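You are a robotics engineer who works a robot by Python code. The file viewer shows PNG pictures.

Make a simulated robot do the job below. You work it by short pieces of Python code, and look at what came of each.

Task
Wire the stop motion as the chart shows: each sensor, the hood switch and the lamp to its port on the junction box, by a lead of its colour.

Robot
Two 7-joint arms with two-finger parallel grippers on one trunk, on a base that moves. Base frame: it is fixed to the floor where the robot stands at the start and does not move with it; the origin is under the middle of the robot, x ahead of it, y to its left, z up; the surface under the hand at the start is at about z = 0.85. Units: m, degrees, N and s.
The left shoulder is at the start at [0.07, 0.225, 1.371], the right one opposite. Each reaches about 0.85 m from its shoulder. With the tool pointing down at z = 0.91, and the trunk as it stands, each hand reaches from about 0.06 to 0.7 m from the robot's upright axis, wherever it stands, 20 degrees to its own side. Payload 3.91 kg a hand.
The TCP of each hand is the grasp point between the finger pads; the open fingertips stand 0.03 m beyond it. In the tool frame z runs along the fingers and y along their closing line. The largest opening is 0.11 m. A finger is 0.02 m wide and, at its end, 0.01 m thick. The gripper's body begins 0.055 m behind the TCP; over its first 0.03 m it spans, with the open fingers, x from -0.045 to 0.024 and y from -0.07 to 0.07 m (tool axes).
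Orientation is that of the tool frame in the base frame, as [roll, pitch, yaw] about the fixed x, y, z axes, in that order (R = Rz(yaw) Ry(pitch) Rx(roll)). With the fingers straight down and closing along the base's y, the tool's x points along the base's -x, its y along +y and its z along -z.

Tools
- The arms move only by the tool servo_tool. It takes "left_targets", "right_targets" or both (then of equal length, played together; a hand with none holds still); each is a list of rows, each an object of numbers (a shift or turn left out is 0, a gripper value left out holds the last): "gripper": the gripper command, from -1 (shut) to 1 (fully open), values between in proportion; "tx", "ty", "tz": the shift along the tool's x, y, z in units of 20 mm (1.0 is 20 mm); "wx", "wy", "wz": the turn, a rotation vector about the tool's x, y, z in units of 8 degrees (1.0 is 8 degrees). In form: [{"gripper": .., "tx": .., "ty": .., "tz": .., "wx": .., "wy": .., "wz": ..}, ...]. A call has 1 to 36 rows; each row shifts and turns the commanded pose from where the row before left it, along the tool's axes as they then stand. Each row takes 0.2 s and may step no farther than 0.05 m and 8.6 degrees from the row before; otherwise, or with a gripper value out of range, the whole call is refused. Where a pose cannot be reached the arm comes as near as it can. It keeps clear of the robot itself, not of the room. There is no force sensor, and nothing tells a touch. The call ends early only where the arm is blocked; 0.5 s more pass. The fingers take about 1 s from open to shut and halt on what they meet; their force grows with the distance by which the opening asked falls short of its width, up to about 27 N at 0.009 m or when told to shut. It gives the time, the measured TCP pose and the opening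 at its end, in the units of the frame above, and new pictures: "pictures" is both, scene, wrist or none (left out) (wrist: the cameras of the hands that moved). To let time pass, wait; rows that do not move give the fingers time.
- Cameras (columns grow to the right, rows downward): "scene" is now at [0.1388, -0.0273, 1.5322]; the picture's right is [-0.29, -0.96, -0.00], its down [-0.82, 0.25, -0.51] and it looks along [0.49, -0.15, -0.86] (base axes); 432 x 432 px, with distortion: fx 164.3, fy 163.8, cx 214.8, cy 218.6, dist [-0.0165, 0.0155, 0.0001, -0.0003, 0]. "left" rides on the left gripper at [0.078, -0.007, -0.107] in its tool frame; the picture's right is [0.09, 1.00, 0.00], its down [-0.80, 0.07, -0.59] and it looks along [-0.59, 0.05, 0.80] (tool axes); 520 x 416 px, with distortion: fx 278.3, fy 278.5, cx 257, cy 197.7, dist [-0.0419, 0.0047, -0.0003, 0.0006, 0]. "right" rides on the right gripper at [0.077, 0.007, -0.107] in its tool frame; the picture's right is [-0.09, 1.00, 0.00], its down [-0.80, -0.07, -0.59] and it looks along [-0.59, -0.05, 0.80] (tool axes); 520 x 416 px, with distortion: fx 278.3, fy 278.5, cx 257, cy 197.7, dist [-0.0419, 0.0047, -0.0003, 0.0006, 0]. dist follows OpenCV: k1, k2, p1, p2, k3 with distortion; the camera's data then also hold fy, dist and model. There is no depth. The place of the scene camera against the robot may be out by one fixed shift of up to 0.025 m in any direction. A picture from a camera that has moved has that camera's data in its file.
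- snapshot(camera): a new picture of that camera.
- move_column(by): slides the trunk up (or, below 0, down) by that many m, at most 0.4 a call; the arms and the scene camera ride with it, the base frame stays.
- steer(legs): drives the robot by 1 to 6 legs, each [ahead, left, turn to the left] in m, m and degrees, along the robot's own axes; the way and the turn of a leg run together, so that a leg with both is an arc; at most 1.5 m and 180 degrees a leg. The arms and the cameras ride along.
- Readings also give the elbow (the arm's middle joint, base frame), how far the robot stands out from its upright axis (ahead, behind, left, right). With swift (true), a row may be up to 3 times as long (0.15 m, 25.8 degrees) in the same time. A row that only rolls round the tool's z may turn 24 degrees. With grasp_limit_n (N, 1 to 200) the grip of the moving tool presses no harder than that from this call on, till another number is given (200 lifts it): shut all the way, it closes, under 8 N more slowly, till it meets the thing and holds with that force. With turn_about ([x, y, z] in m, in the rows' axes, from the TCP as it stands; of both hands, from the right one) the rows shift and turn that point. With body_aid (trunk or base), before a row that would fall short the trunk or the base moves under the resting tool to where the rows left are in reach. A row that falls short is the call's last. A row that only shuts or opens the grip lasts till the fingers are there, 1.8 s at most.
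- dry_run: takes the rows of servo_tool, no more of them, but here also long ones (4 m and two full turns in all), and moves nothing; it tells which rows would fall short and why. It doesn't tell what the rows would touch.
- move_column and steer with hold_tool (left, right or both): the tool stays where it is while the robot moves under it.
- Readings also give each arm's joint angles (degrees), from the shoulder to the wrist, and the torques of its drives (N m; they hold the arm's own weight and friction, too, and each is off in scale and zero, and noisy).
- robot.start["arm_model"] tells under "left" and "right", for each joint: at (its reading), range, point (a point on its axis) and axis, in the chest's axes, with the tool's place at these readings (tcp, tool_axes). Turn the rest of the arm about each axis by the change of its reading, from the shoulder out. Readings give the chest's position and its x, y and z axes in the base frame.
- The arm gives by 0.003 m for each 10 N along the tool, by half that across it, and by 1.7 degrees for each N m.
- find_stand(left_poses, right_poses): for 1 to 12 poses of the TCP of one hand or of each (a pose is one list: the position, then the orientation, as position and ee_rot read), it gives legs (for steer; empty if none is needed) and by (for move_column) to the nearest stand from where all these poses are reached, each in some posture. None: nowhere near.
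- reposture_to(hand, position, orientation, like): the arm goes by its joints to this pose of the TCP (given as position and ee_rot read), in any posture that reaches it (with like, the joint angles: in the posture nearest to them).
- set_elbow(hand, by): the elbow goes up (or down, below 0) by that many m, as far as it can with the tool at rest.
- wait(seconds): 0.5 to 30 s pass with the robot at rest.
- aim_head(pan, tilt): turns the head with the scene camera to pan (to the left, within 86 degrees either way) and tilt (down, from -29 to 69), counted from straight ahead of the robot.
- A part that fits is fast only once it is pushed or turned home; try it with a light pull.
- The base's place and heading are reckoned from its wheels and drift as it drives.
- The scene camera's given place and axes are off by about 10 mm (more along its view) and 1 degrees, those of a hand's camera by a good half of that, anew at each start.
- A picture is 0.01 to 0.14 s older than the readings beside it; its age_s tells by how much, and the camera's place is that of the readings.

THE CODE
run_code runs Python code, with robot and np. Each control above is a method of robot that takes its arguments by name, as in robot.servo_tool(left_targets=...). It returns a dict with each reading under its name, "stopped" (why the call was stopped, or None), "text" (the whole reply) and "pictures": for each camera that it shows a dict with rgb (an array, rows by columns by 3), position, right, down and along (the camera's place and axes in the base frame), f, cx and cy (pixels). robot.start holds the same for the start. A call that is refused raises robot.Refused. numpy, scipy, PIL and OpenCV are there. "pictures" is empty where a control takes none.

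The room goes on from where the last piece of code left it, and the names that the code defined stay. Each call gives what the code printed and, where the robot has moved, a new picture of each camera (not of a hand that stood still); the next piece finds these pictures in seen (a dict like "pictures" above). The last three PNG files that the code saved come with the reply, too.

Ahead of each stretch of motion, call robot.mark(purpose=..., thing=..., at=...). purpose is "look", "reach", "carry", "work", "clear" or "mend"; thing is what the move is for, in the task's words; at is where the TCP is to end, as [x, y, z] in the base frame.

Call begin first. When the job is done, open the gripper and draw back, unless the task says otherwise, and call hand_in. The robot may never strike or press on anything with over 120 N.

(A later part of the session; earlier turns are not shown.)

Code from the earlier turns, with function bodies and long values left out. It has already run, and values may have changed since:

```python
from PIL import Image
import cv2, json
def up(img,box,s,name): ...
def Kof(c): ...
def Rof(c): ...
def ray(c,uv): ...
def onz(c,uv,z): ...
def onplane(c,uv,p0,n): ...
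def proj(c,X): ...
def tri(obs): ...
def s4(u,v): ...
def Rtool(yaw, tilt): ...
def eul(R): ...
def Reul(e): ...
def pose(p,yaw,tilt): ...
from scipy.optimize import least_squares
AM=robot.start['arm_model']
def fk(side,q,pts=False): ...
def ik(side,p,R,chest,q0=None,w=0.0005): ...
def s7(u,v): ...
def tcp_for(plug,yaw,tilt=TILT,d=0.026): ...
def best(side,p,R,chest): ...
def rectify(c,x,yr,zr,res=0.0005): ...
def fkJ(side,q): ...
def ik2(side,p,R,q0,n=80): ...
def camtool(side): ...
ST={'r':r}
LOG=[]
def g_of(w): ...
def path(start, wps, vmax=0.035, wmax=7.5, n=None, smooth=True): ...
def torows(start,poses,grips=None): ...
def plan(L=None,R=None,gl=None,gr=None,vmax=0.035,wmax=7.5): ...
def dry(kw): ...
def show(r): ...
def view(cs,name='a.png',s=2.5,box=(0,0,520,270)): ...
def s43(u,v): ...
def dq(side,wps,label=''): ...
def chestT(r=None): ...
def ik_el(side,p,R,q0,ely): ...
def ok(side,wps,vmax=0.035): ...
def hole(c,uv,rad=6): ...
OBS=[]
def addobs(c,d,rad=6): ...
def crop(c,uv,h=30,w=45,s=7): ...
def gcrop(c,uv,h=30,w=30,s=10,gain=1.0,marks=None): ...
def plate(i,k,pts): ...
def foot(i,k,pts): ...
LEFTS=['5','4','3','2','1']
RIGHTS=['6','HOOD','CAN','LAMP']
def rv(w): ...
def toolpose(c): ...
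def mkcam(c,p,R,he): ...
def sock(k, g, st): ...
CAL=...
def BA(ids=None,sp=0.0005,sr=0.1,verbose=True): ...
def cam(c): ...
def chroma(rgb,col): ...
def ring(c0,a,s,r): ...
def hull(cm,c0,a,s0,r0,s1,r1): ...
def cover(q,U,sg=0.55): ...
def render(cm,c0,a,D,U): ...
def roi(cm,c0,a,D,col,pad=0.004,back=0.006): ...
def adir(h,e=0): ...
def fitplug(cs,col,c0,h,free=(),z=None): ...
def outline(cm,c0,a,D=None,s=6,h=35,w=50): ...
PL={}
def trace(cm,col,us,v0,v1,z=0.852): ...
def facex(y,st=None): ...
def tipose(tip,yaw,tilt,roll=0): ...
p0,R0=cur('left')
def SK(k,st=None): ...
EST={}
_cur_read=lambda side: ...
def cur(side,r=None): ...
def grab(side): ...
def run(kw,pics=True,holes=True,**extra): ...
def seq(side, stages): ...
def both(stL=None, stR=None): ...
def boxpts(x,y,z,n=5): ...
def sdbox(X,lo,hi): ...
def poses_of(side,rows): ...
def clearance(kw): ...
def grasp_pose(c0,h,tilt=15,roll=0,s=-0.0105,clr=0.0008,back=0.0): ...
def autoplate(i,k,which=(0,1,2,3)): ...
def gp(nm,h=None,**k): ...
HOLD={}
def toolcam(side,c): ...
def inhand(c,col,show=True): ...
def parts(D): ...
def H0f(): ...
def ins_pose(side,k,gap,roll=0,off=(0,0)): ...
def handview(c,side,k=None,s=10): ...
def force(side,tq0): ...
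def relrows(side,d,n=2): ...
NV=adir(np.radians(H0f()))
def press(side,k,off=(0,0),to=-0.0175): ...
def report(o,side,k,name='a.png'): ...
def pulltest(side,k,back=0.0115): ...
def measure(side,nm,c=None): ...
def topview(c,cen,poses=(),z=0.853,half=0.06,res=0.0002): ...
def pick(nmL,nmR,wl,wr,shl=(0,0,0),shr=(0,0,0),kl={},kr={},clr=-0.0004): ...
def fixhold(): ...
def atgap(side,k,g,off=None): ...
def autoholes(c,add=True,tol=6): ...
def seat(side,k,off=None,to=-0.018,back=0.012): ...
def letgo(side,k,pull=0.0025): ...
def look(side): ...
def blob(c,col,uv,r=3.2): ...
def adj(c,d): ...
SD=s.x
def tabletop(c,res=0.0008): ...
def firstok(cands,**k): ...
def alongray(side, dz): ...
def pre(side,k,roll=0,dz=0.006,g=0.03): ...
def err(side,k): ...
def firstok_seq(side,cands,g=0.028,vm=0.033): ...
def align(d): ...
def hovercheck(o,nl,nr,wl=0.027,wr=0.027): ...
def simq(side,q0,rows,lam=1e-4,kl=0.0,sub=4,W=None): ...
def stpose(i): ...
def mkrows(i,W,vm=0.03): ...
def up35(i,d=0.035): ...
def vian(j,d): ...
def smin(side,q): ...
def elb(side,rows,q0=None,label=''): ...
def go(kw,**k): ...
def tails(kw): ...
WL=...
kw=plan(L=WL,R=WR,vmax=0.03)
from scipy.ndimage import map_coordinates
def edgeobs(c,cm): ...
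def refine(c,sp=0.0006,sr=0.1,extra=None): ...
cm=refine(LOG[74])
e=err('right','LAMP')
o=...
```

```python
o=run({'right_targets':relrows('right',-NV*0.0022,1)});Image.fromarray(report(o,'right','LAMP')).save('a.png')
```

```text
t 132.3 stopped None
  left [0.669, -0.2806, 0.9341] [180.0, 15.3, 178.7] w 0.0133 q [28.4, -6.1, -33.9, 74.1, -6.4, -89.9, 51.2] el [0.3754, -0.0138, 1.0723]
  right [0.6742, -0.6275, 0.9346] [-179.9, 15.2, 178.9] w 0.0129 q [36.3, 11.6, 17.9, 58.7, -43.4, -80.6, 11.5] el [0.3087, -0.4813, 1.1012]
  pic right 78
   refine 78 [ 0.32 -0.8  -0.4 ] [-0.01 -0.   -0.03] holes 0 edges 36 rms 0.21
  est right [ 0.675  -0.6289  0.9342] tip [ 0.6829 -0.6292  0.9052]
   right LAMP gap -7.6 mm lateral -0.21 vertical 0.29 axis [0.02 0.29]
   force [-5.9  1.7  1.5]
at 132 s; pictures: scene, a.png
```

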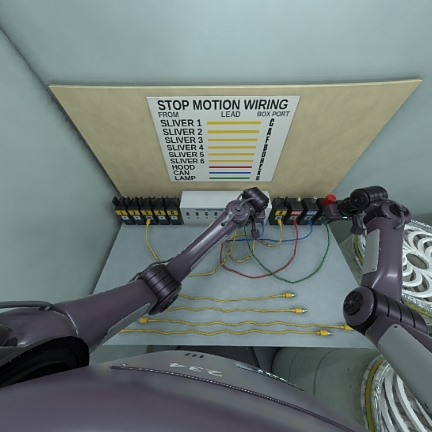

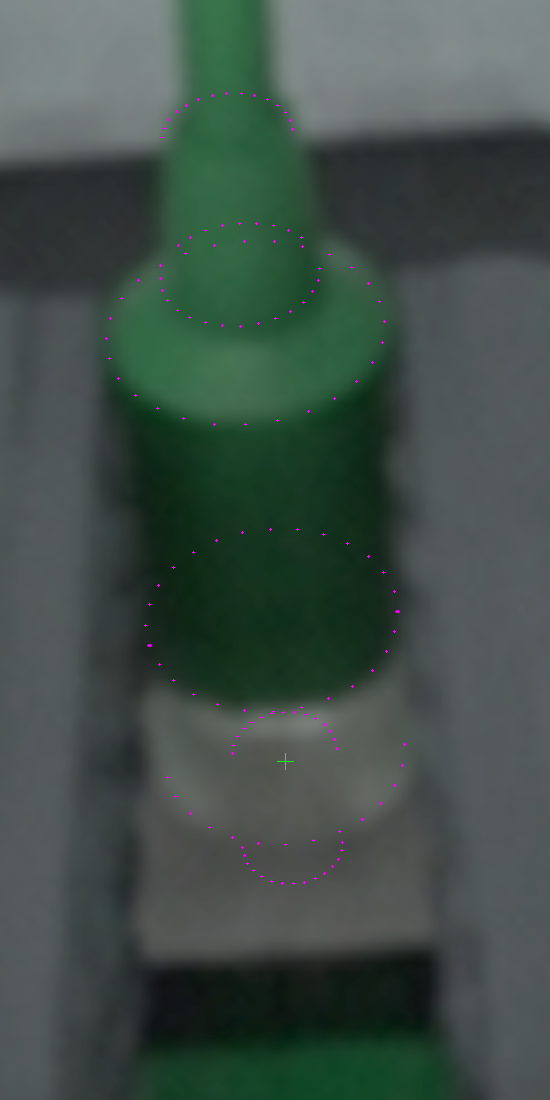

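```python
import inspect
sc=robot.snapshot(camera='scene')['pictures']['scene']
Image.fromarray(tabletop(adj(sc,SD))).save('a.png')
Image.fromarray(cv2.resize(sc['rgb'],None,fx=2.5,fy=2.5,interpolation=cv2.INTER_CUBIC)).save('b.png')
print(PL); print(HOLD); print(cur('left')[0],eul(cur('left')[1]),cur('right')[0],eul(cur('right')[1]))
print({k:ST['r'][k] for k in ST['r'] if k not in('text','pictures')})
```

```text
{'bL': (array([0.6375, 0.0842, 0.857 ]), np.float64(88.72437722999312)), 'rL': (array([0.6251, 0.1941, 0.857 ]), np.float64(84.7991023124809)), 'y1L': (array([0.6564, 0.2058, 0.857 ]), np.float64(93.57361373689007)), 'y1R': (array([ 0.6524, -0.4695,  0.857 ]), np.float64(-98.32400661837369)), 'bR': (array([ 0.6226, -0.5942,  0.857 ]), np.float64(-91.51844901250992)), 'y2L': (array([0.572 , 0.0831, 0.857 ]), np.float64(88.65422615583427)), 'y2R': (array([ 0.5547, -0.5932,  0.857 ]), np.float64(-91.97141023934627)), 'rR': (array([ 0.4877, -0.4711,  0.857 ]), np.float64(-101.32591576259584)), 'gL': (array([0.4566, 0.2561, 0.857 ]), np.float64(88.7251126258221)), 'gR': (array([ 0.4424, -0.4219,  0.857 ]), np.float64(-91.56175645900423)), 'y3L': (array([0.4144, 0.2546, 0.857 ]), np.float64(89.28586204837457)), 'y3R': (array([ 0.4022, -0.4239,  0.857 ]), np.float64(-91.34723808690151)), 'y4L': (array([0.3689, 0.2349, 0.857 ]), np.float64(88.75451300786084)), 'y4R': (array([ 0.3533, -0.4436,  0.857 ]), np.float64(-91.29991176472453)), 'y5R': (array([ 0.3058, -0.5848,  0.857 ]), -91), 'y6L': (array([0.3042, 0.1788, 0.857 ]), 89), 'y6R': (array([ 0.291 , -0.5021,  0.857 ]), np.float64(-92.19054411794207)), 'y5L': (array([0.3318, 0.0932, 0.857 ]), 89)}
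{'left': (array([-0.0106,  0.0002,  0.0283]), array([-0.9645,  0.    ,  0.2642])), 'right': (array([-0.0089, -0.0003,  0.0277]), array([-0.9662,  0.    ,  0.2576]))}
[ 0.6698 -0.2801  0.9342] [-179.9437   15.3581  178.595 ] [ 0.675  -0.6289  0.9342] [-179.8322   15.221   178.8326]
{'stopped': None, 'time_s': 132.3, 'left_position': [0.669, -0.2806, 0.9341], 'left_ee_rot': [180.0, 15.3, 178.7], 'left_gripper_width': 0.0133, 'left_joint angles': [28.4, -6.1, -33.9, 74.1, -6.4, -89.9, 51.2], 'left_joint torques': [13.05, -5.45, 2.18, 8.53, 0.25, 0.07, 0.05], 'left_elbow': [0.3754, -0.0138, 1.0723], 'right_position': [0.6742, -0.6275, 0.9346], 'right_ee_rot': [-179.9, 15.2, 178.9], 'right_gripper_width': 0.0129, 'right_joint angles': [36.3, 11.6, 17.9, 58.7, -43.4, -80.6, 11.5], 'right_joint torques': [10.45, 3.2, 0.19, 11.38, -0.36, -0.85, 0.04], 'right_elbow': [0.3087, -0.4813, 1.1012], "right joints allow a turn about the tool's z of": [340.0, -290.0], 'trunk travel left (down, up)': [-0.821, 0.119], 'robot x, y, heading': [0.111, -0.1384, -12.1], 'stands out': [0.68, 0.265, 0.283, 0.444], 'chest position': [0.1219, -0.1445, 1.3262], 'chest axes': [[0.9777, -0.21, -0.0058], [0.21, 0.9777, 0.0017], [0.0053, -0.0029, 1.0]], 'head pan, tilt': [10.0, 51.9]}
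at 132 s; pictures: a.png, b.png
```

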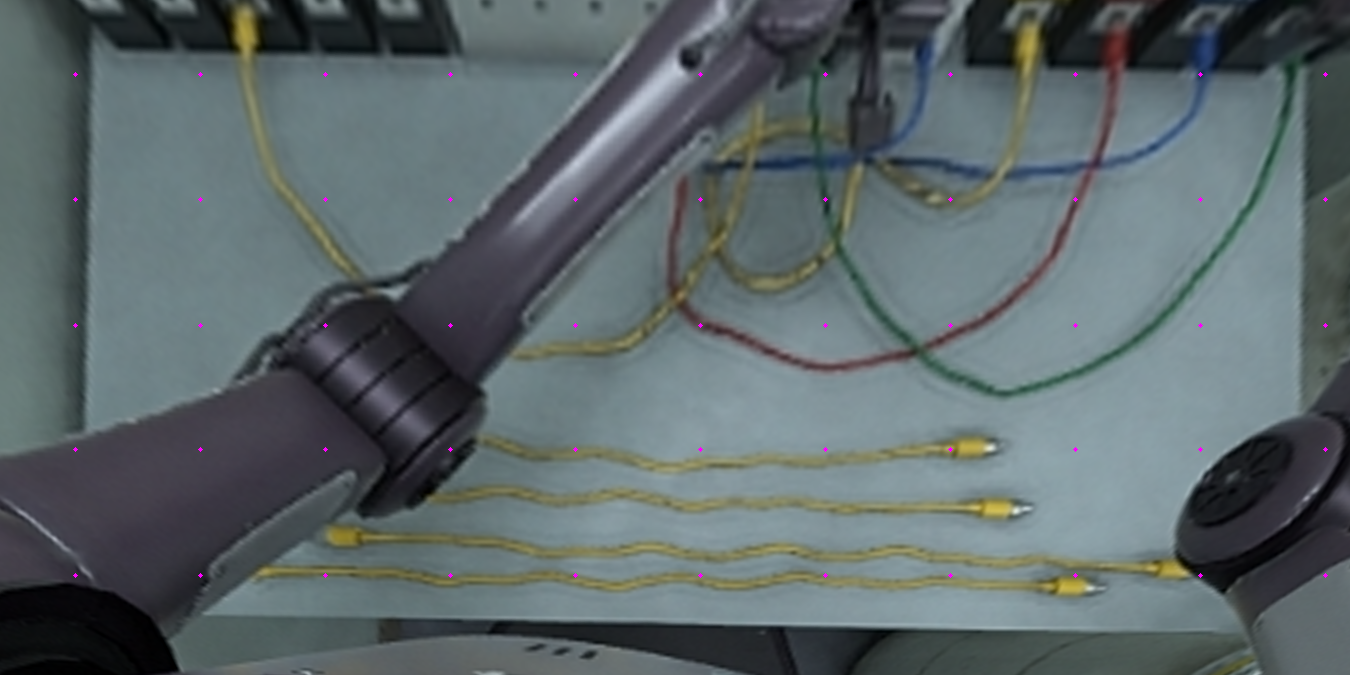

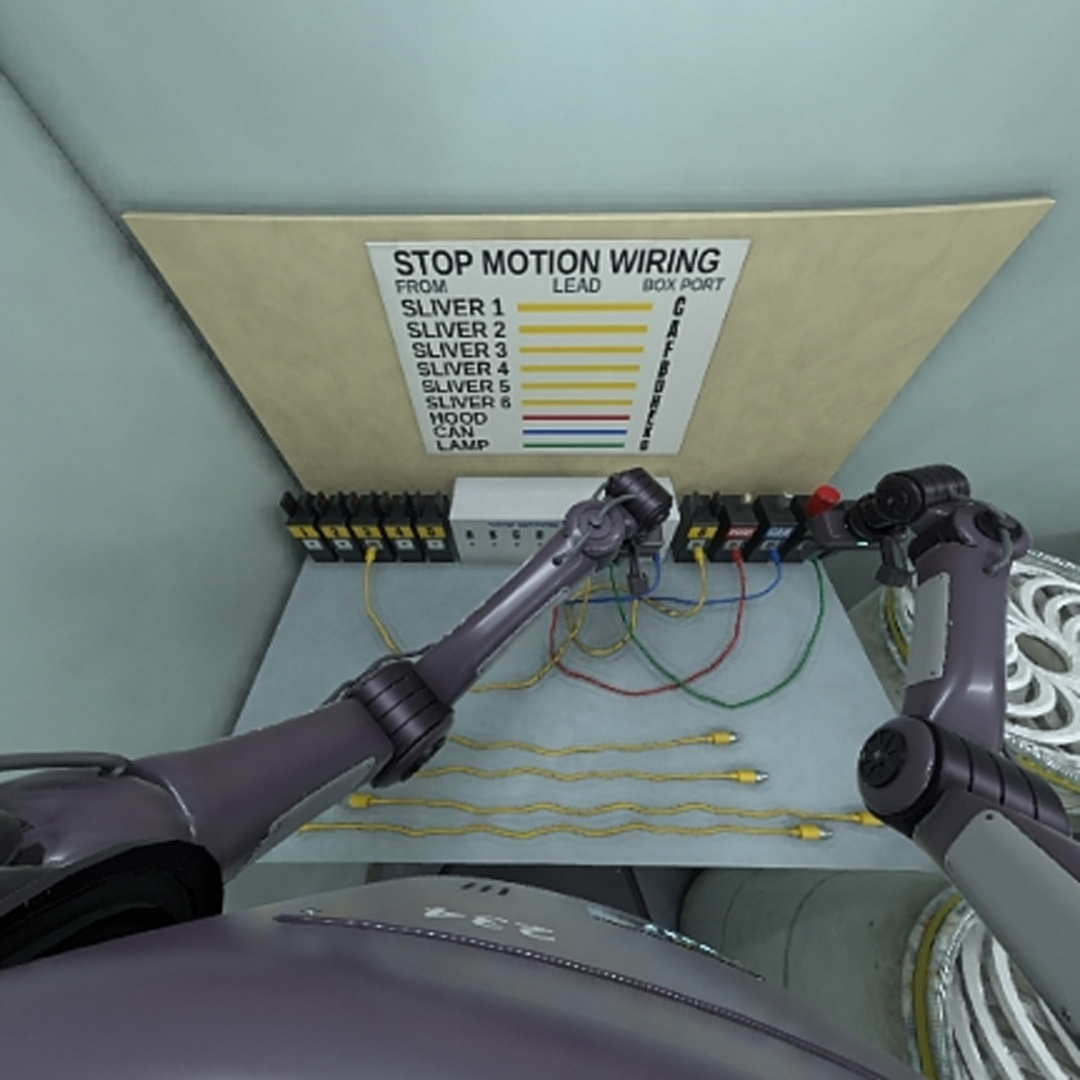

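```python
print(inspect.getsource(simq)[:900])
rx,ry,rh=ST['r']['robot x, y, heading']
def toCur(W,stand):
    x,y,h=stand; Rz=rv([0,0,np.radians(rh-h)])
    return [(Rz@(np.array(p)-[x,y,0])+[rx,ry,0],Rz@R) for p,R in W]
def longrows(side,W):
    return torows(cur(side),W)
def mid(side,k,yawoff=0,roll=0,dx=0.07,dz=0.04):
    p,R=ins_pose(side,k,0.03,roll); return (p+[-dx,0,dz],rv([0,0,np.radians(yawoff)])@R)
w0=(cur('right')[0]-cur('right')[1][:,2]*0.035,cur('right')[1])
for stand in [(rx,ry,rh),(rx,ry,-5),(rx,ry,0),(rx,ry,5),(rx,ry+0.04,0)]:
    for k,nm in (('D','y3R'),('C','y5R'),('B','y4R'),('A','y6R')):
        h=gp(nm,back=0.024); g=gp(nm)
        W=toCur([(h[0]+[0.05,0,0.05],h[1]),g,(g[0]+[0,0,0.08],g[1]),mid('right',k,10),ins_pose('right',k,0.011),ins_pose('right',k,-0.018)],stand)
        try: t=robot.dry_run(right_targets=longrows('right',[w0]+W))['text']
        except robot.Refused as e: t='refused '+str(e)
        print(np.round(stand,2),k,t[:260].replace('\n',' '))
```

```text
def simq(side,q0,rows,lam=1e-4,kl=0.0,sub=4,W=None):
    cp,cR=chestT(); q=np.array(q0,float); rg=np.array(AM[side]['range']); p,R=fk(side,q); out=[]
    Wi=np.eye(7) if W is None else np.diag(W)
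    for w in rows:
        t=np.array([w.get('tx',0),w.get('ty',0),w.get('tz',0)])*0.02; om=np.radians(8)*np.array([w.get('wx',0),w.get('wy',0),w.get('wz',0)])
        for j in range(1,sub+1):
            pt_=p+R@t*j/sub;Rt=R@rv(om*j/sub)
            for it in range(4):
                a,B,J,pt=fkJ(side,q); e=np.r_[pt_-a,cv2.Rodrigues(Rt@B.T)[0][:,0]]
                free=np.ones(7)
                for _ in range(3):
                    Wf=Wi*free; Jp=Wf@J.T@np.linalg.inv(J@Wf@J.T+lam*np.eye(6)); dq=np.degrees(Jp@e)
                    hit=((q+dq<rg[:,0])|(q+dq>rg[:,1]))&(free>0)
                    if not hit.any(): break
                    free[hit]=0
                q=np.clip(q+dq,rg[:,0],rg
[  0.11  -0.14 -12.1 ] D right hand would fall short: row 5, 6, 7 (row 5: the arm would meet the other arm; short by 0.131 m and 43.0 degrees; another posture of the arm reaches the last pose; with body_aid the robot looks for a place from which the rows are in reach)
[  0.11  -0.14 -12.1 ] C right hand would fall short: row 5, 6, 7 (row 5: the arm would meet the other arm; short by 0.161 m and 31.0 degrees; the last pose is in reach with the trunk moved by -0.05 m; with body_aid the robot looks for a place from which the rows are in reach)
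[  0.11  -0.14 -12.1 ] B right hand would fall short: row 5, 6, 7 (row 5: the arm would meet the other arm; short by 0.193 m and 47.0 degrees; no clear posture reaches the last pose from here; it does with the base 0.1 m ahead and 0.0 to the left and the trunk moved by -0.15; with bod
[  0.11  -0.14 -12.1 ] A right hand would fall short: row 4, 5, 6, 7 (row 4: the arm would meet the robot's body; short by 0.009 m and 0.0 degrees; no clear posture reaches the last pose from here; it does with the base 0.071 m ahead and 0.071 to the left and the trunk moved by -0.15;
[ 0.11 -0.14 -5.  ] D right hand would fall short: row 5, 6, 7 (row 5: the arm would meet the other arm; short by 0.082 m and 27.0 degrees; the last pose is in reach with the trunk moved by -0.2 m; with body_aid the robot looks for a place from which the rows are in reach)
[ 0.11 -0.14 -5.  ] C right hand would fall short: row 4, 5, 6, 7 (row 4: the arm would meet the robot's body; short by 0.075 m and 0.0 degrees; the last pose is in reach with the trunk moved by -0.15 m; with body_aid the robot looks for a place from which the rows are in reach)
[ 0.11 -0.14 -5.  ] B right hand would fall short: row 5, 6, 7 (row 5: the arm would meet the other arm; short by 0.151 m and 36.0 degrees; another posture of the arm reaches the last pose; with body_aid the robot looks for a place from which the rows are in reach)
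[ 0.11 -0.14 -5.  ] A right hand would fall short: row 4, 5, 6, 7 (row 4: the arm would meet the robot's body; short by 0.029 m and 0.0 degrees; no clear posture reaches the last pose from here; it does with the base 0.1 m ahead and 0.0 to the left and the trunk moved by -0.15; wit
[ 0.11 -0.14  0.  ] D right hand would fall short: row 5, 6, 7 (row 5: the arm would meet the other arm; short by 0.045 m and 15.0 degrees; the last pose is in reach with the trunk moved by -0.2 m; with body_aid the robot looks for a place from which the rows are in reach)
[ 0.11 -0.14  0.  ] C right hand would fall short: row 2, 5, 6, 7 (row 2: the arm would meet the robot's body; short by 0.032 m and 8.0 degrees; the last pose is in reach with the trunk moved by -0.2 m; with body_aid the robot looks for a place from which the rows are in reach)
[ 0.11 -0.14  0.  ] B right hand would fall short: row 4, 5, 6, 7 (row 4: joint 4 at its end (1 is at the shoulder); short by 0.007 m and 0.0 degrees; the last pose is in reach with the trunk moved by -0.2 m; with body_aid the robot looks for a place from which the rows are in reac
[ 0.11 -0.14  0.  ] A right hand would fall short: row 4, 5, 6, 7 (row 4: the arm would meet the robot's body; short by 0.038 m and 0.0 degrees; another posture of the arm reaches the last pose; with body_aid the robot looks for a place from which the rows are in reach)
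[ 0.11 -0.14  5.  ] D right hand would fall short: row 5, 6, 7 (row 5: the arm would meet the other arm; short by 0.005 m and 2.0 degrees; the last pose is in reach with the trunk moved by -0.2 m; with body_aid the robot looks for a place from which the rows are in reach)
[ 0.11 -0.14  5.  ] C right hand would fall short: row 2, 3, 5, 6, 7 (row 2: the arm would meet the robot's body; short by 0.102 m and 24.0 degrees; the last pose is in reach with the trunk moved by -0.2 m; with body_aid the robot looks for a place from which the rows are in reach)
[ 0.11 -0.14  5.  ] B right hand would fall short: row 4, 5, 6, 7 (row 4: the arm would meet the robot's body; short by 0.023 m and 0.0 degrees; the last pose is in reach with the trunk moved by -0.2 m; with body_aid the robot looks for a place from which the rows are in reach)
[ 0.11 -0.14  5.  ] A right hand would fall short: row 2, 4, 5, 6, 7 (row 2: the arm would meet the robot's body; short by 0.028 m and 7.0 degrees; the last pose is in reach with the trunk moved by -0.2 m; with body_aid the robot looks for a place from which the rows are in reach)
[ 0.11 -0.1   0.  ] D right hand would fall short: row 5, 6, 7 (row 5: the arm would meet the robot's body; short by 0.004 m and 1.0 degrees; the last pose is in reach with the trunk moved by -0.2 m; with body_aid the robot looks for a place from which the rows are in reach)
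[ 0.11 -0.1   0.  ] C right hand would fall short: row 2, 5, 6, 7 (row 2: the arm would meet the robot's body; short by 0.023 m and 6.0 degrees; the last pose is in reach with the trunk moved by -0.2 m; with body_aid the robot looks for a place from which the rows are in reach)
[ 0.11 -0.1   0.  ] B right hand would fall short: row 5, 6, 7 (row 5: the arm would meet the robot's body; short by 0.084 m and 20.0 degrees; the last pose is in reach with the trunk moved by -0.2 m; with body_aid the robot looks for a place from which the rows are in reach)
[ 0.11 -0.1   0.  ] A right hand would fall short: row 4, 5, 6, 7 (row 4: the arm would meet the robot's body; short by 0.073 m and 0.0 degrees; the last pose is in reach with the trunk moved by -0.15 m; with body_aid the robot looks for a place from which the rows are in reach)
at 132 s; pictures: scene
```

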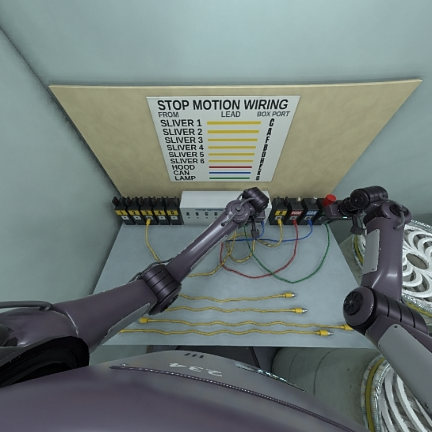

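```python
w0=letgo('right','LAMP',0.003)
h=gp('y3R',back=0.024); print(h[0],eul(h[1]))
def slerpR(Ra,Rb,t): return Ra@rv(cv2.Rodrigues(Ra.T@Rb)[0][:,0]*t)
cands=[]
for zz,t in ((0.02,0.55),(0.035,0.55),(0.02,0.7)):
    m=((w0[0]+h[0])/2+[-0.01,0,zz],slerpR(w0[1],h[1],t)); hh=(h[0]-h[1][:,2]*0.025,h[1])
    cands.append([w0,m,hh,h])
kw=firstok_seq('right',cands,g=0.027)
print(len(kw['right_targets'])); clearance(kw); o_=elb('right',kw['right_targets'])
```

```text
[ 0.4028 -0.4003  0.9058] [180.      15.      88.6528]
cand 0
16
  clear right {('body', 'fork'): (np.float64(0.0138), 0)}
  hands 0.083
    right elbow world y [-0.48 -0.47 -0.46 -0.44 -0.42 -0.41 -0.4  -0.4  -0.4  -0.4  -0.41 -0.42 -0.43 -0.43 -0.44 -0.45] 
      chest x [0.26 0.26 0.25 0.22 0.2  0.18 0.15 0.13 0.1  0.08 0.06 0.04 0.03 0.02 0.01 0.01] 
      chest y [0.29 0.28 0.27 0.25 0.24 0.23 0.23 0.23 0.24 0.25 0.26 0.27 0.28 0.29 0.3  0.31] end q [ -16.   18.  -19.  123.  -16. -105.  118.]
at 132 s; pictures: scene
```

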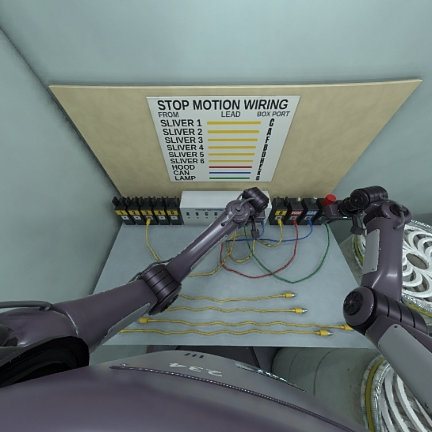

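```python
robot.mark(purpose='clear',thing='green lead plug in the LAMP',at=[float(v) for v in w0[0]])
rows=kw['right_targets']
robot.mark(purpose='reach',thing='yellow lead (right plug), after letting go of the green plug in the LAMP',at=[float(v) for v in h[0]])
o=go(kw); oR=o
c=look('left'); print(np.round(err('left','G')*1000,2))
Image.fromarray(handview(c,'left','G')).save('b.png')
```

```text
clear right {('body', 'fork'): (np.float64(0.0138), 0)}
  hands 0.083
DRY every row is in reach
t 136.2 stopped None
  left [0.6687, -0.2789, 0.9364] [-179.9, 15.3, 178.7] w 0.0133 q [28.7, -6.3, -33.8, 73.5, -6.4, -89.7, 51.1] el [0.3754, -0.0137, 1.0734]
  right [0.4008, -0.4024, 0.9094] [-179.7, 14.9, 88.7] w 0.0272 q [-16.5, 17.6, -18.3, 123.4, -14.7, -105.6, 116.1] el [0.056, -0.4418, 1.0445]
  pic right 79
  est right [ 0.4006 -0.4022  0.9098] tip [ 0.4002 -0.4099  0.8808]
    80 C [495.54 225.15] d [2.92 0.77]
    80 D [440.01 221.65] d [2.39 0.8 ]
    80 G [258.03 211.46] d [1.3  2.51]
   refine 80 [ 0.86 -0.44 -1.38] [ 0.02  0.01 -0.1 ] holes 2 edges 12 rms 0.21
[ 3.14 -1.05  0.08]
   left G gap 3.1 mm lateral -1.05 vertical 0.08 axis [-0.18 -0.03]
at 136 s; pictures: scene, right, a.png, b.png
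```

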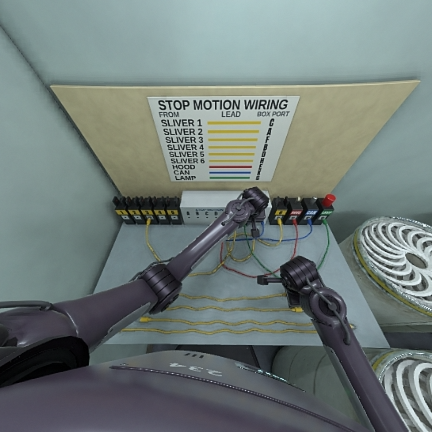

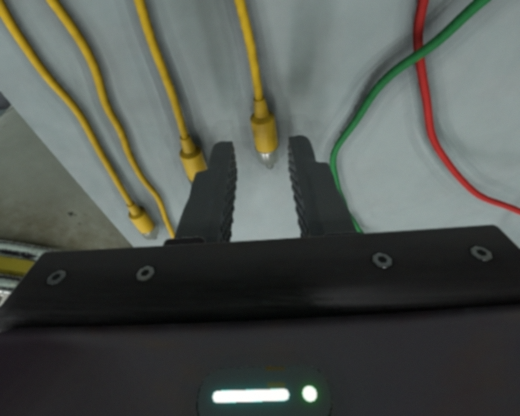

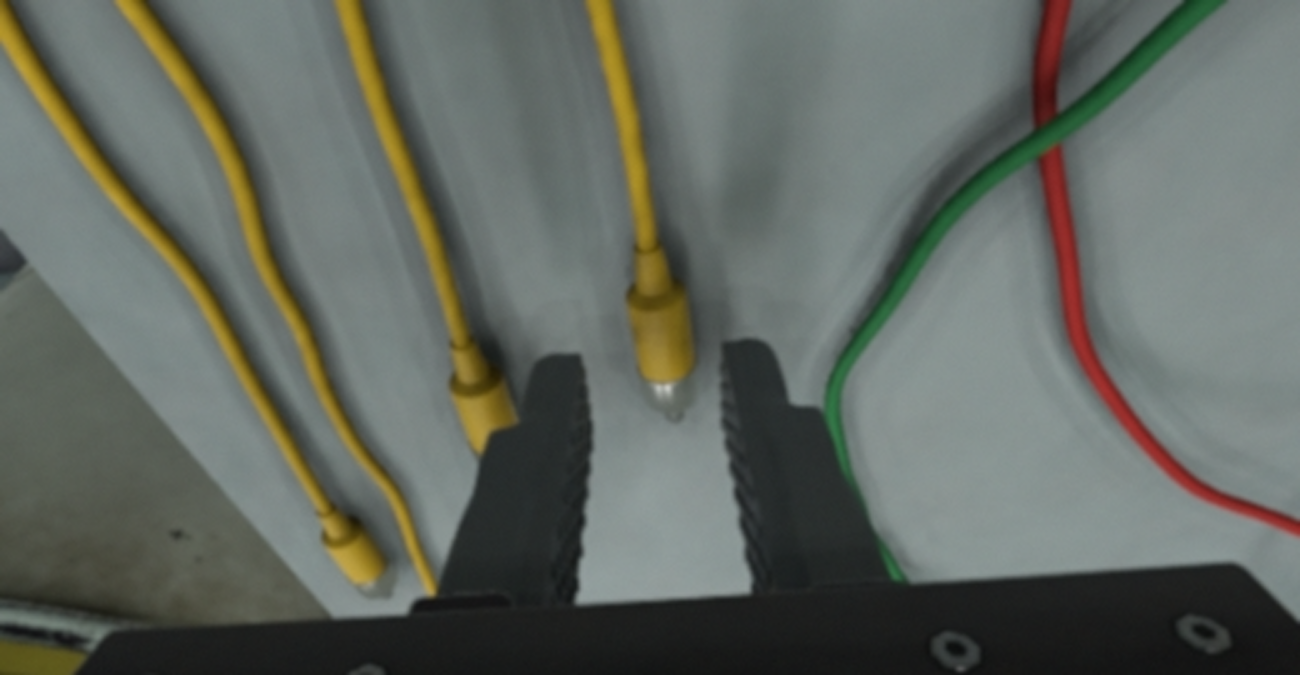

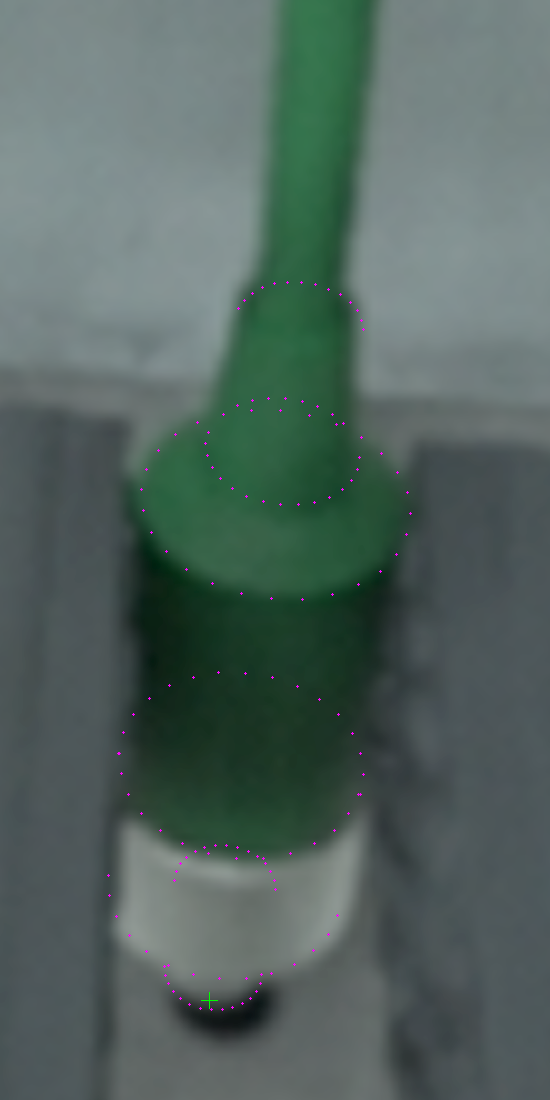

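```python
robot.mark(purpose='work',thing='green lead plug into port G: press home and pull lightly',at=[float(v) for v in atgap('left','G',-0.009)[0]])
o=seat('left','G',back=0.013)
```

```text
DRY every row is in reach
t 138.4 stopped None
  left [0.6811, -0.2795, 0.9348] [-179.7, 15.7, 178.6] w 0.0132 q [29.7, -6.5, -33.0, 72.1, -6.4, -88.7, 50.3] el [0.3812, -0.0119, 1.0728]
  right [0.4023, -0.4025, 0.9079] [-179.5, 14.9, 88.8] w 0.0272 q [-16.5, 17.6, -18.2, 123.4, -14.7, -105.6, 116.0] el [0.0544, -0.4436, 1.0434]
  pic left 81
    81 D [450.23 211.83] d [ 0.58 -0.04]
   refine 81 [ 0.38  0.1  -0.56] [ 0.09  0.01 -0.06] holes 1 edges 10 rms 0.22
  est left [ 0.6815 -0.2793  0.9337] tip [ 0.6896 -0.2796  0.9048]
   left G gap -8.6 mm lateral -0.15 vertical -0.21 axis [-0.25  0.38]
   force [-5.9  3.2  0.8]
at 138 s; pictures: scene, left, a.png
```

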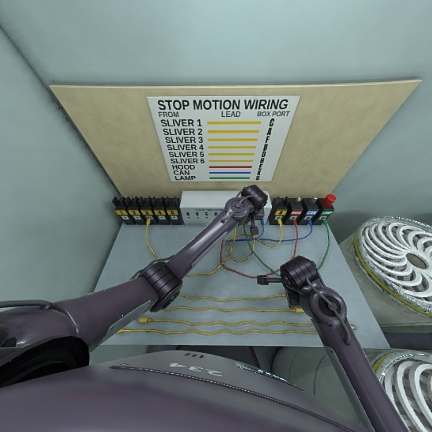

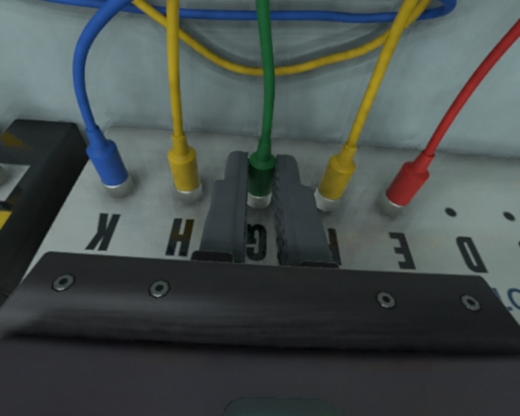

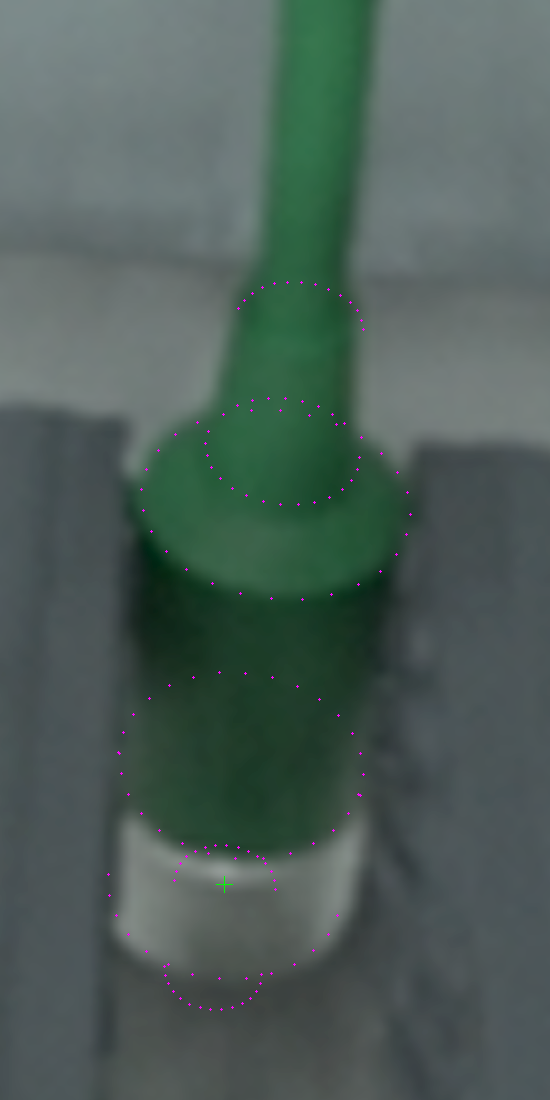

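```python
w0=letgo('left','G',0.003)
h=gp('y3L',back=0.024); print(h[0],eul(h[1]))
q0=ST['r']['left_joint angles']
cands=[]
for dx,zz,t in ((0.0,0.02,0.5),(0.03,0.02,0.5),(0.0,0.02,0.35),(0.0,0.02,0.65),(-0.02,0.03,0.5)):
    m=((w0[0]+h[0])/2+[dx,0,zz],slerpR(w0[1],h[1],t)); hh=(h[0]-h[1][:,2]*0.025,h[1])
    w1=(w0[0]+[-0.03,0.02,0.01],w0[1])
    W=[w0,w1,m,hh,h]; kw={'left_targets':seq('left',[(None,0,g_of(0.027)),(W,0.036,None)])}
    print(dx,zz,t,len(kw['left_targets']),robot.dry_run(**kw)['text'][:200]); elb('left',kw['left_targets']); cands.append(kw)
```

```text
[0.4141 0.231  0.9058] [-180.       15.      -90.7141]
0.0 0.02 0.5 20 every row is in reach
    left elbow world y [-0.01 -0.01 -0.    0.02  0.04  0.07  0.09  0.11  0.14  0.16  0.18  0.19  0.21  0.21  0.21  0.2   0.18  0.16  0.13  0.12] 
      chest x [ 0.23  0.23  0.21  0.19  0.18  0.16  0.14  0.12  0.1   0.07  0.05  0.02 -0.01 -0.04 -0.06 -0.09 -0.1  -0.11 -0.11 -0.11] 
      chest y [0.18 0.18 0.19 0.21 0.23 0.25 0.27 0.29 0.31 0.32 0.34 0.35 0.35 0.35 0.35 0.33 0.31 0.28 0.26 0.25] end q [-39.   3.  22. 129.  33. -92.  53.]
0.03 0.02 0.5 20 every row is in reach
    left elbow world y [-0.01 -0.01 -0.    0.02  0.04  0.06  0.09  0.11  0.13  0.15  0.17  0.18  0.19  0.2   0.2   0.19  0.18  0.16  0.13  0.12] 
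      chest x [ 0.23  0.23  0.21  0.19  0.18  0.16  0.14  0.12  0.1   0.08  0.06  0.03  0.   -0.03 -0.05 -0.08 -0.1  -0.11 -0.11 -0.11] 
      chest y [0.18 0.18 0.19 0.21 0.23 0.25 0.27 0.28 0.3  0.32 0.33 0.34 0.34 0.35 0.34 0.33 0.31 0.28 0.26 0.25] end q [-39.   2.  23. 129.  31. -92.  54.]
0.0 0.02 0.35 20 every row is in reach
    left elbow world y [-0.01 -0.01 -0.    0.02  0.04  0.06  0.09  0.11  0.13  0.15  0.17  0.18  0.19  0.2   0.2   0.19  0.17  0.15  0.12  0.12] 
      chest x [ 0.23  0.23  0.21  0.19  0.17  0.15  0.13  0.11  0.08  0.05  0.03  0.   -0.02 -0.05 -0.07 -0.09 -0.11 -0.11 -0.11 -0.11] 
      chest y [0.18 0.18 0.19 0.2  0.23 0.24 0.26 0.28 0.3  0.31 0.32 0.33 0.34 0.34 0.33 0.32 0.29 0.27 0.25 0.24] end q [-39.   1.  23. 130.  28. -92.  56.]
0.0 0.02 0.65 21 every row is in reach
    left elbow world y [-0.01 -0.01 -0.    0.02  0.04  0.06  0.08  0.1   0.12  0.15  0.16  0.18  0.2   0.21  0.22  0.22  0.21  0.19  0.17  0.14  0.13] 
      chest x [ 0.23  0.23  0.21  0.2   0.18  0.17  0.15  0.14  0.12  0.1   0.09  0.06  0.03  0.01 -0.02 -0.05 -0.08 -0.1  -0.11 -0.11 -0.11] 
      chest y [0.18 0.18 0.19 0.2  0.22 0.24 0.26 0.28 0.3  0.32 0.33 0.35 0.36 0.37 0.37 0.36 0.35 0.32 0.3  0.27 0.26] end q [-39.   4.  21. 129.  38. -92.  50.]
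-0.02 0.03 0.5 20 every row is in reach
    left elbow world y [-0.01 -0.01 -0.    0.02  0.04  0.07  0.09  0.12  0.14  0.16  0.18  0.2   0.21  0.22  0.22  0.21  0.19  0.16  0.14  0.13] 
      chest x [ 0.23  0.23  0.21  0.19  0.18  0.16  0.14  0.12  0.09  0.07  0.04  0.02 -0.01 -0.04 -0.07 -0.09 -0.11 -0.11 -0.11 -0.11] 
      chest y [0.18 0.18 0.19 0.2  0.23 0.25 0.27 0.29 0.31 0.33 0.34 0.36 0.36 0.36 0.35 0.34 0.31 0.29 0.26 0.25] end q [-39.   3.  21. 129.  35. -92.  52.]
at 138 s; pictures: scene
```

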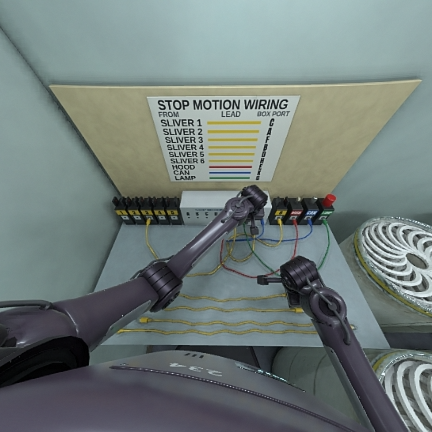

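```python
def jpath(side,qa,qb,n=13,label=''):
    cp,cR=chestT(); print(label,'q',np.round(qb))
    T=[];E=[];Cc=[]
    for t in np.linspace(0,1,n):
        q=np.array(qa)+(np.array(qb)-np.array(qa))*t; a,B,J,pt=fkJ(side,q); p=cR@a+cp;R=cR@B
        T.append(p+0.03*R[:,2]);E.append(cR@pt[3]+cp);Cc.append(pt[3])
    T=np.array(T);E=np.array(E);Cc=np.array(Cc)
    print('   tip x',np.round(T[:,0],2),'\n   tip y',np.round(T[:,1],2),'\n   tip z',np.round(T[:,2],3),'\n   el y',np.round(E[:,1],2),'\n   chest x',np.round(Cc[:,0],2),'\n   chest y',np.round(Cc[:,1],2))
w1=(w0[0]+[-0.03,0.015,0.01],w0[1])
kw1={'left_targets':seq('left',[(None,0,g_of(0.027)),([w0,w1],0.03,None)])}
qa=simq('left',q0,kw1['left_targets'],sub=1)[-1][0]
for back in (0.024,0.05):
  hb=gp('y3L',back=back)
  for ely in (0.27,0.29):
    qb,e,ec,ew=ik_el('left',hb[0],hb[1],[-32,9,21,125,27,-97,62],ely); jpath('left',qa,qb,label='%s %s err %.3f'%(back,ely,e))
```

```text
0.024 0.27 err 0.000 q [-40.   7.  18. 129.  44. -93.  48.]
   tip x [0.65 0.64 0.63 0.62 0.61 0.59 0.57 0.55 0.52 0.5  0.47 0.44 0.41] 
   tip y [-0.26 -0.23 -0.2  -0.17 -0.13 -0.08 -0.04  0.01  0.06  0.1   0.15  0.2   0.24] 
   tip z [0.951 0.932 0.913 0.895 0.877 0.862 0.85  0.842 0.837 0.839 0.845 0.858 0.877] 
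   el y [0.   0.01 0.02 0.04 0.05 0.06 0.07 0.09 0.1  0.11 0.12 0.13 0.14] 
   chest x [ 0.21  0.18  0.16  0.13  0.1   0.07  0.05  0.02 -0.01 -0.03 -0.06 -0.09 -0.11] 
   chest y [0.19 0.2  0.21 0.21 0.22 0.22 0.23 0.24 0.24 0.25 0.26 0.26 0.27]
0.024 0.29 err 0.000 q [-40.  11.  15. 128.  55. -94.  42.]
   tip x [0.65 0.64 0.63 0.62 0.6  0.59 0.57 0.55 0.52 0.49 0.47 0.44 0.41] 
   tip y [-0.26 -0.23 -0.2  -0.16 -0.12 -0.07 -0.03  0.02  0.06  0.11  0.16  0.2   0.24] 
   tip z [0.951 0.93  0.91  0.891 0.873 0.858 0.846 0.839 0.836 0.838 0.845 0.858 0.877] 
   el y [0.   0.02 0.03 0.04 0.06 0.07 0.08 0.1  0.11 0.12 0.14 0.15 0.16] 
   chest x [ 0.21  0.18  0.16  0.13  0.1   0.07  0.05  0.02 -0.01 -0.03 -0.06 -0.08 -0.1 ] 
   chest y [0.19 0.2  0.21 0.22 0.22 0.23 0.24 0.25 0.26 0.27 0.27 0.28 0.29]
0.05 0.27 err 0.000 q [-41.   7.  20. 134.  34. -96.  57.]
   tip x [0.65 0.64 0.63 0.62 0.6  0.59 0.57 0.54 0.52 0.49 0.47 0.44 0.41] 
   tip y [-0.26 -0.23 -0.2  -0.16 -0.12 -0.08 -0.04  0.01  0.06  0.1   0.15  0.19  0.23] 
   tip z [0.951 0.934 0.916 0.899 0.884 0.871 0.861 0.854 0.853 0.856 0.866 0.881 0.902] 
   el y [0.   0.01 0.03 0.04 0.05 0.06 0.07 0.09 0.1  0.11 0.12 0.13 0.15] 
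   chest x [ 0.21  0.18  0.15  0.13  0.1   0.07  0.04  0.01 -0.01 -0.04 -0.07 -0.09 -0.12] 
   chest y [0.19 0.2  0.2  0.21 0.22 0.22 0.23 0.24 0.24 0.25 0.26 0.26 0.27]
0.05 0.29 err 0.000 q [-42.  11.  17. 133.  43. -97.  53.]
   tip x [0.65 0.64 0.63 0.62 0.6  0.58 0.56 0.54 0.51 0.49 0.46 0.44 0.41] 
   tip y [-0.26 -0.23 -0.2  -0.16 -0.12 -0.07 -0.03  0.02  0.07  0.11  0.15  0.19  0.23] 
   tip z [0.951 0.932 0.913 0.895 0.879 0.866 0.856 0.851 0.85  0.855 0.865 0.881 0.902] 
   el y [0.   0.02 0.03 0.04 0.06 0.07 0.08 0.1  0.11 0.13 0.14 0.15 0.16] 
   chest x [ 0.21  0.18  0.15  0.13  0.1   0.07  0.04  0.01 -0.02 -0.04 -0.07 -0.09 -0.11] 
   chest y [0.19 0.2  0.21 0.22 0.22 0.23 0.24 0.25 0.26 0.27 0.27 0.28 0.29]
at 138 s; pictures: none, as the robot has not moved
```

```python
print(np.array(AM['left']['range']).T, np.array(AM['right']['range']).T)
print(np.round(np.array(AM['left']['point']),3))
HOLD0=dict(HOLD)
def fake(stand):
    x,y,h,dz=stand; r=dict(ST['r']); Rz=rv([0,0,np.radians(h-rh)]); cp,cR=chestT(R0)
    r['chest position']=list(Rz@(cp-[rx,ry,0])+[x,y,dz]); r['chest axes']=(Rz@cR).T.tolist(); return r
R0=ST['r']
def scan(side,pose,q0,elys):
    out=[];q=q0;rg=np.array(AM[side]['range'])
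    for e in elys:
        qq,er,ec,ew=ik_el(side,pose[0],pose[1],q0,e)
        if er<0.05: m=np.minimum(qq-rg[:,0],rg[:,1]-qq); out.append('(%.2f,%.2f|m%d j%d)'%(ec[0],abs(ec[1]),m.min(),m.argmin()+1))
    return ' '.join(out)
try:
  for stand in [(rx,ry,rh,0),(rx,ry,-5,0),(rx,ry,0,0),(rx-0.03,ry,0,0)]:
    ST['r']=fake(stand); print(stand)
    for nm in('y4L','y5L','y6L'): print(' ',nm,scan('left',gp(nm,back=0.03),[-32,9,21,125,27,-97,62],(0.26,0.30,0.34)))
    for nm in('y4R','y5R','y6R'): print(' ',nm,scan('right',gp(nm,back=0.03),[-16,18,-18,123,-15,-105,116],(0.26,0.30,0.34)))
    for k in 'DCBA': print(' ',k,scan('right',ins_pose('right',k,-0.018),[30,-6,-34,74,-6,-90,51],(0.12,0.16,0.2,0.24)))
    for k in '12': print(' ',k,scan('left',ins_pose('left',k,-0.018),[20,6,10,74,-30,-80,51],(0.24,0.28,0.32)))
finally: ST['r']=R0
```

```text
[[ -66.  -23. -147.    2.  -84. -115. -172.]
 [ 170.  147.  147.  144.   84.  115.  172.]] [[ -66.  -23. -147.    2.  -84. -115. -172.]
 [ 170.  147.  147.  144.   84.  115.  172.]]
[[ 0.066  0.157  0.   ]
 [ 0.066  0.227  0.   ]
 [ 0.033  0.236 -0.083]
 [-0.029  0.248 -0.284]
 [ 0.225  0.143 -0.206]
 [ 0.284  0.104 -0.18 ]
 [ 0.284  0.104 -0.235]]
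(0.111, -0.1384, -12.1, 0)
  y4L (-0.15,0.26|m8 j4) (-0.14,0.30|m9 j4) (-0.12,0.34|m0 j5)
  y5L (-0.15,0.26|m2 j4) (-0.16,0.30|m2 j4) (-0.15,0.34|m1 j4)
  y6L (-0.19,0.31|m0 j1) (-0.16,0.34|m1 j5)
  y4R (-0.05,0.26|m11 j6) (-0.05,0.30|m12 j6) (-0.04,0.34|m13 j4)
  y5R (-0.10,0.26|m13 j4) (-0.09,0.30|m13 j4) (-0.07,0.34|m15 j4)
  y6R (-0.12,0.26|m7 j4) (-0.12,0.30|m6 j4) (-0.12,0.34|m6 j4)
  D (0.23,0.12|m5 j2) (0.32,0.15|m12 j2) (0.32,0.15|m12 j2) (0.32,0.15|m12 j2)
  C (0.28,0.12|m5 j2) (0.29,0.12|m5 j2) (0.29,0.12|m5 j2) (0.29,0.12|m5 j2)
  B 
  A 
  1 (0.17,0.26|m23 j6) (0.18,0.28|m23 j6) (0.19,0.32|m1 j5)
  2 (0.15,0.25|m23 j6) (0.19,0.28|m3 j5) (0.19,0.28|m0 j5)
(0.111, -0.1384, -5, 0)
  y4L (-0.14,0.26|m8 j4) (-0.13,0.30|m9 j4) (-0.11,0.34|m10 j4)
  y5L (-0.13,0.26|m5 j4) (-0.13,0.30|m4 j4) (-0.12,0.34|m4 j4)
  y6L (-0.18,0.26|m1 j4) (-0.19,0.30|m0 j4) (-0.18,0.34|m0 j1)
  y4R (-0.09,0.26|m10 j4) (-0.09,0.30|m9 j4) (-0.08,0.34|m9 j4)
  y5R (-0.12,0.26|m11 j4) (-0.11,0.30|m13 j4) (-0.09,0.34|m3 j5)
  y6R (-0.16,0.26|m4 j4) (-0.16,0.30|m3 j4) (-0.15,0.34|m4 j4)
  D (0.22,0.12|m4 j2) (0.22,0.16|m12 j2) (0.31,0.20|m11 j5) (0.35,0.21|m11 j5)
  C (0.23,0.12|m5 j2) (0.27,0.16|m12 j2) (0.34,0.17|m12 j5) (0.34,0.17|m12 j5)
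  B (0.24,0.12|m5 j2) (0.30,0.14|m9 j2) (0.30,0.14|m9 j2) (0.30,0.14|m9 j2)
  A (0.28,0.11|m2 j2) (0.28,0.11|m2 j2) (0.28,0.11|m2 j2) (0.28,0.11|m2 j2)
  1 (0.19,0.25|m25 j6) (0.20,0.28|m26 j6) (0.21,0.32|m7 j5)
  2 (0.17,0.24|m24 j2) (0.20,0.28|m12 j5) (0.21,0.31|m0 j5)
(0.111, -0.1384, 0, 0)
  y4L (-0.11,0.26|m10 j4) (-0.11,0.30|m10 j4) (-0.10,0.34|m11 j4)
  y5L (-0.11,0.26|m7 j4) (-0.11,0.30|m6 j4) (-0.10,0.34|m6 j4)
  y6L (-0.15,0.26|m3 j4) (-0.16,0.30|m2 j4) (-0.16,0.34|m1 j4)
  y4R (-0.11,0.26|m7 j4) (-0.12,0.30|m7 j4) (-0.11,0.34|m6 j4)
  y5R (-0.12,0.26|m12 j4) (-0.11,0.30|m0 j5)
  y6R (-0.18,0.26|m2 j4) (-0.18,0.30|m2 j4) (-0.15,0.34|m3 j4)
  D (0.22,0.12|m4 j2) (0.22,0.16|m12 j2) (0.25,0.20|m19 j2) (0.31,0.24|m5 j5)
  C (0.23,0.12|m4 j2) (0.22,0.16|m12 j2) (0.30,0.20|m11 j5) (0.35,0.22|m10 j5)
  B (0.23,0.12|m5 j2) (0.25,0.16|m12 j2) (0.34,0.18|m11 j5) (0.34,0.18|m11 j5)
  A (0.25,0.12|m5 j2) (0.30,0.14|m9 j2) (0.30,0.14|m9 j2) (0.30,0.14|m9 j2)
  1 (0.22,0.24|m24 j2) (0.21,0.28|m28 j6) (0.22,0.32|m11 j5)
  2 (0.19,0.24|m24 j2) (0.22,0.28|m16 j5) (0.22,0.32|m3 j5)
(0.081, -0.1384, 0, 0)
  y4L (-0.08,0.26|m14 j4) (-0.08,0.30|m13 j4) (-0.07,0.34|m14 j4)
  y5L (-0.08,0.26|m9 j6) (-0.08,0.30|m9 j4) (-0.07,0.34|m9 j4)
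  y6L (-0.13,0.26|m5 j4) (-0.14,0.30|m4 j4) (-0.13,0.34|m4 j4)
  y4R (-0.08,0.26|m11 j4) (-0.09,0.30|m10 j4) (-0.08,0.34|m10 j4)
  y5R (-0.11,0.26|m13 j4) (-0.10,0.30|m15 j4) (-0.09,0.34|m1 j5)
  y6R (-0.16,0.26|m5 j4) (-0.15,0.30|m5 j4) (-0.14,0.34|m5 j4)
  D (0.24,0.12|m4 j2) (0.23,0.16|m12 j2) (0.27,0.20|m20 j2) (0.35,0.24|m13 j5)
  C (0.24,0.12|m4 j2) (0.25,0.16|m12 j2) (0.34,0.20|m13 j5) (0.34,0.20|m13 j5)
  B (0.25,0.12|m4 j2) (0.32,0.16|m13 j2) (0.32,0.16|m13 j2) (0.32,0.16|m13 j2)
  A (0.28,0.12|m4 j2) (0.30,0.13|m6 j2) (0.30,0.13|m6 j2) (0.30,0.13|m6 j2)
  1 (0.25,0.24|m24 j2) (0.23,0.28|m30 j6) (0.24,0.32|m23 j5)
  2 (0.22,0.24|m24 j2) (0.23,0.28|m31 j6) (0.24,0.32|m14 j5)
at 138 s; pictures: none, as the robot has not moved
```

```python
NEW=(rx,ry,0.0)
h=toCur([gp('y3L',back=0.03)],NEW)[0]; print(h[0],eul(h[1]))
cands=[]
for dx,dy,zz,t in ((0.0,0,0.02,0.5),(0.0,0,0.02,0.65),(0.0,0,0.02,0.8),(-0.03,0,0.02,0.65),(-0.03,0,0.02,0.8)):
    m=((w0[0]+h[0])/2+[dx,dy,zz],slerpR(w0[1],h[1],t)); hh=(h[0]-h[1][:,2]*0.02,h[1])
    w1=(w0[0]+[-0.03,0.02,0.01],w0[1])
    W=[w0,w1,m,hh,h]; kw={'left_targets':seq('left',[(None,0,g_of(0.027)),(W,0.036,None)])}
    print(dx,zz,t,len(kw['left_targets']),robot.dry_run(**kw)['text'][:200]); elb('left',kw['left_targets']); cands.append(kw)
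```

```text
[0.4844 0.1577 0.9116] [-180.       15.     -102.8141]
0.0 0.02 0.5 17 every row is in reach
    left elbow world y [-0.01 -0.01 -0.    0.02  0.04  0.07  0.09  0.11  0.13  0.15  0.17  0.18  0.19  0.2   0.19  0.18  0.18] 
      chest x [ 0.23  0.23  0.21  0.19  0.18  0.16  0.14  0.12  0.1   0.08  0.05  0.03  0.   -0.02 -0.05 -0.06 -0.06] 
      chest y [0.18 0.18 0.19 0.21 0.23 0.25 0.27 0.29 0.3  0.32 0.33 0.34 0.34 0.34 0.33 0.32 0.31] end q [-31.  17.   7. 126.  25. -97.  67.]
0.0 0.02 0.65 18 every row is in reach
    left elbow world y [-0.01 -0.01 -0.    0.02  0.04  0.06  0.08  0.1   0.12  0.14  0.16  0.17  0.19  0.2   0.2   0.2   0.19  0.18] 
      chest x [ 0.23  0.23  0.21  0.2   0.18  0.17  0.16  0.14  0.13  0.12  0.09  0.07  0.04  0.01 -0.02 -0.04 -0.06 -0.06] 
      chest y [0.18 0.18 0.19 0.2  0.22 0.24 0.26 0.28 0.29 0.31 0.33 0.34 0.35 0.35 0.35 0.34 0.33 0.32] end q [-31.  18.   6. 126.  28. -97.  65.]
0.0 0.02 0.8 20 every row is in reach
    left elbow world y [-0.01 -0.01 -0.    0.01  0.03  0.05  0.06  0.08  0.1   0.11  0.13  0.14  0.16  0.18  0.19  0.21  0.21  0.21  0.2   0.19] 
      chest x [ 0.23  0.23  0.21  0.2   0.19  0.18  0.17  0.16  0.16  0.15  0.14  0.13  0.1   0.07  0.05  0.02 -0.01 -0.04 -0.06 -0.06] 
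      chest y [0.18 0.18 0.19 0.2  0.22 0.23 0.25 0.26 0.28 0.29 0.3  0.32 0.33 0.34 0.35 0.36 0.36 0.35 0.33 0.32] end q [-31.  19.   5. 126.  31. -98.  64.]
-0.03 0.02 0.65 18 every row is in reach
    left elbow world y [-0.01 -0.01 -0.    0.02  0.04  0.06  0.08  0.11  0.13  0.15  0.17  0.19  0.2   0.21  0.21  0.2   0.19  0.18] 
      chest x [ 0.23  0.23  0.21  0.2   0.18  0.17  0.15  0.14  0.12  0.1   0.08  0.05  0.03  0.   -0.02 -0.04 -0.06 -0.06] 
      chest y [0.18 0.18 0.19 0.2  0.22 0.24 0.26 0.28 0.3  0.32 0.34 0.35 0.36 0.36 0.36 0.35 0.33 0.32] end q [-31.  18.   6. 126.  29. -97.  65.]
-0.03 0.02 0.8 20 every row is in reach
    left elbow world y [-0.01 -0.01 -0.    0.01  0.03  0.05  0.07  0.08  0.1   0.12  0.14  0.15  0.17  0.19  0.2   0.21  0.22  0.21  0.2   0.19] 
      chest x [ 0.23  0.23  0.21  0.2   0.19  0.18  0.17  0.16  0.15  0.14  0.12  0.11  0.09  0.06  0.04  0.01 -0.02 -0.04 -0.06 -0.06] 
      chest y [0.18 0.18 0.19 0.2  0.22 0.23 0.25 0.27 0.28 0.3  0.31 0.33 0.34 0.35 0.36 0.37 0.36 0.35 0.34 0.33] end q [-31.  19.   4. 126.  32. -98.  63.]
at 138 s; pictures: scene
```

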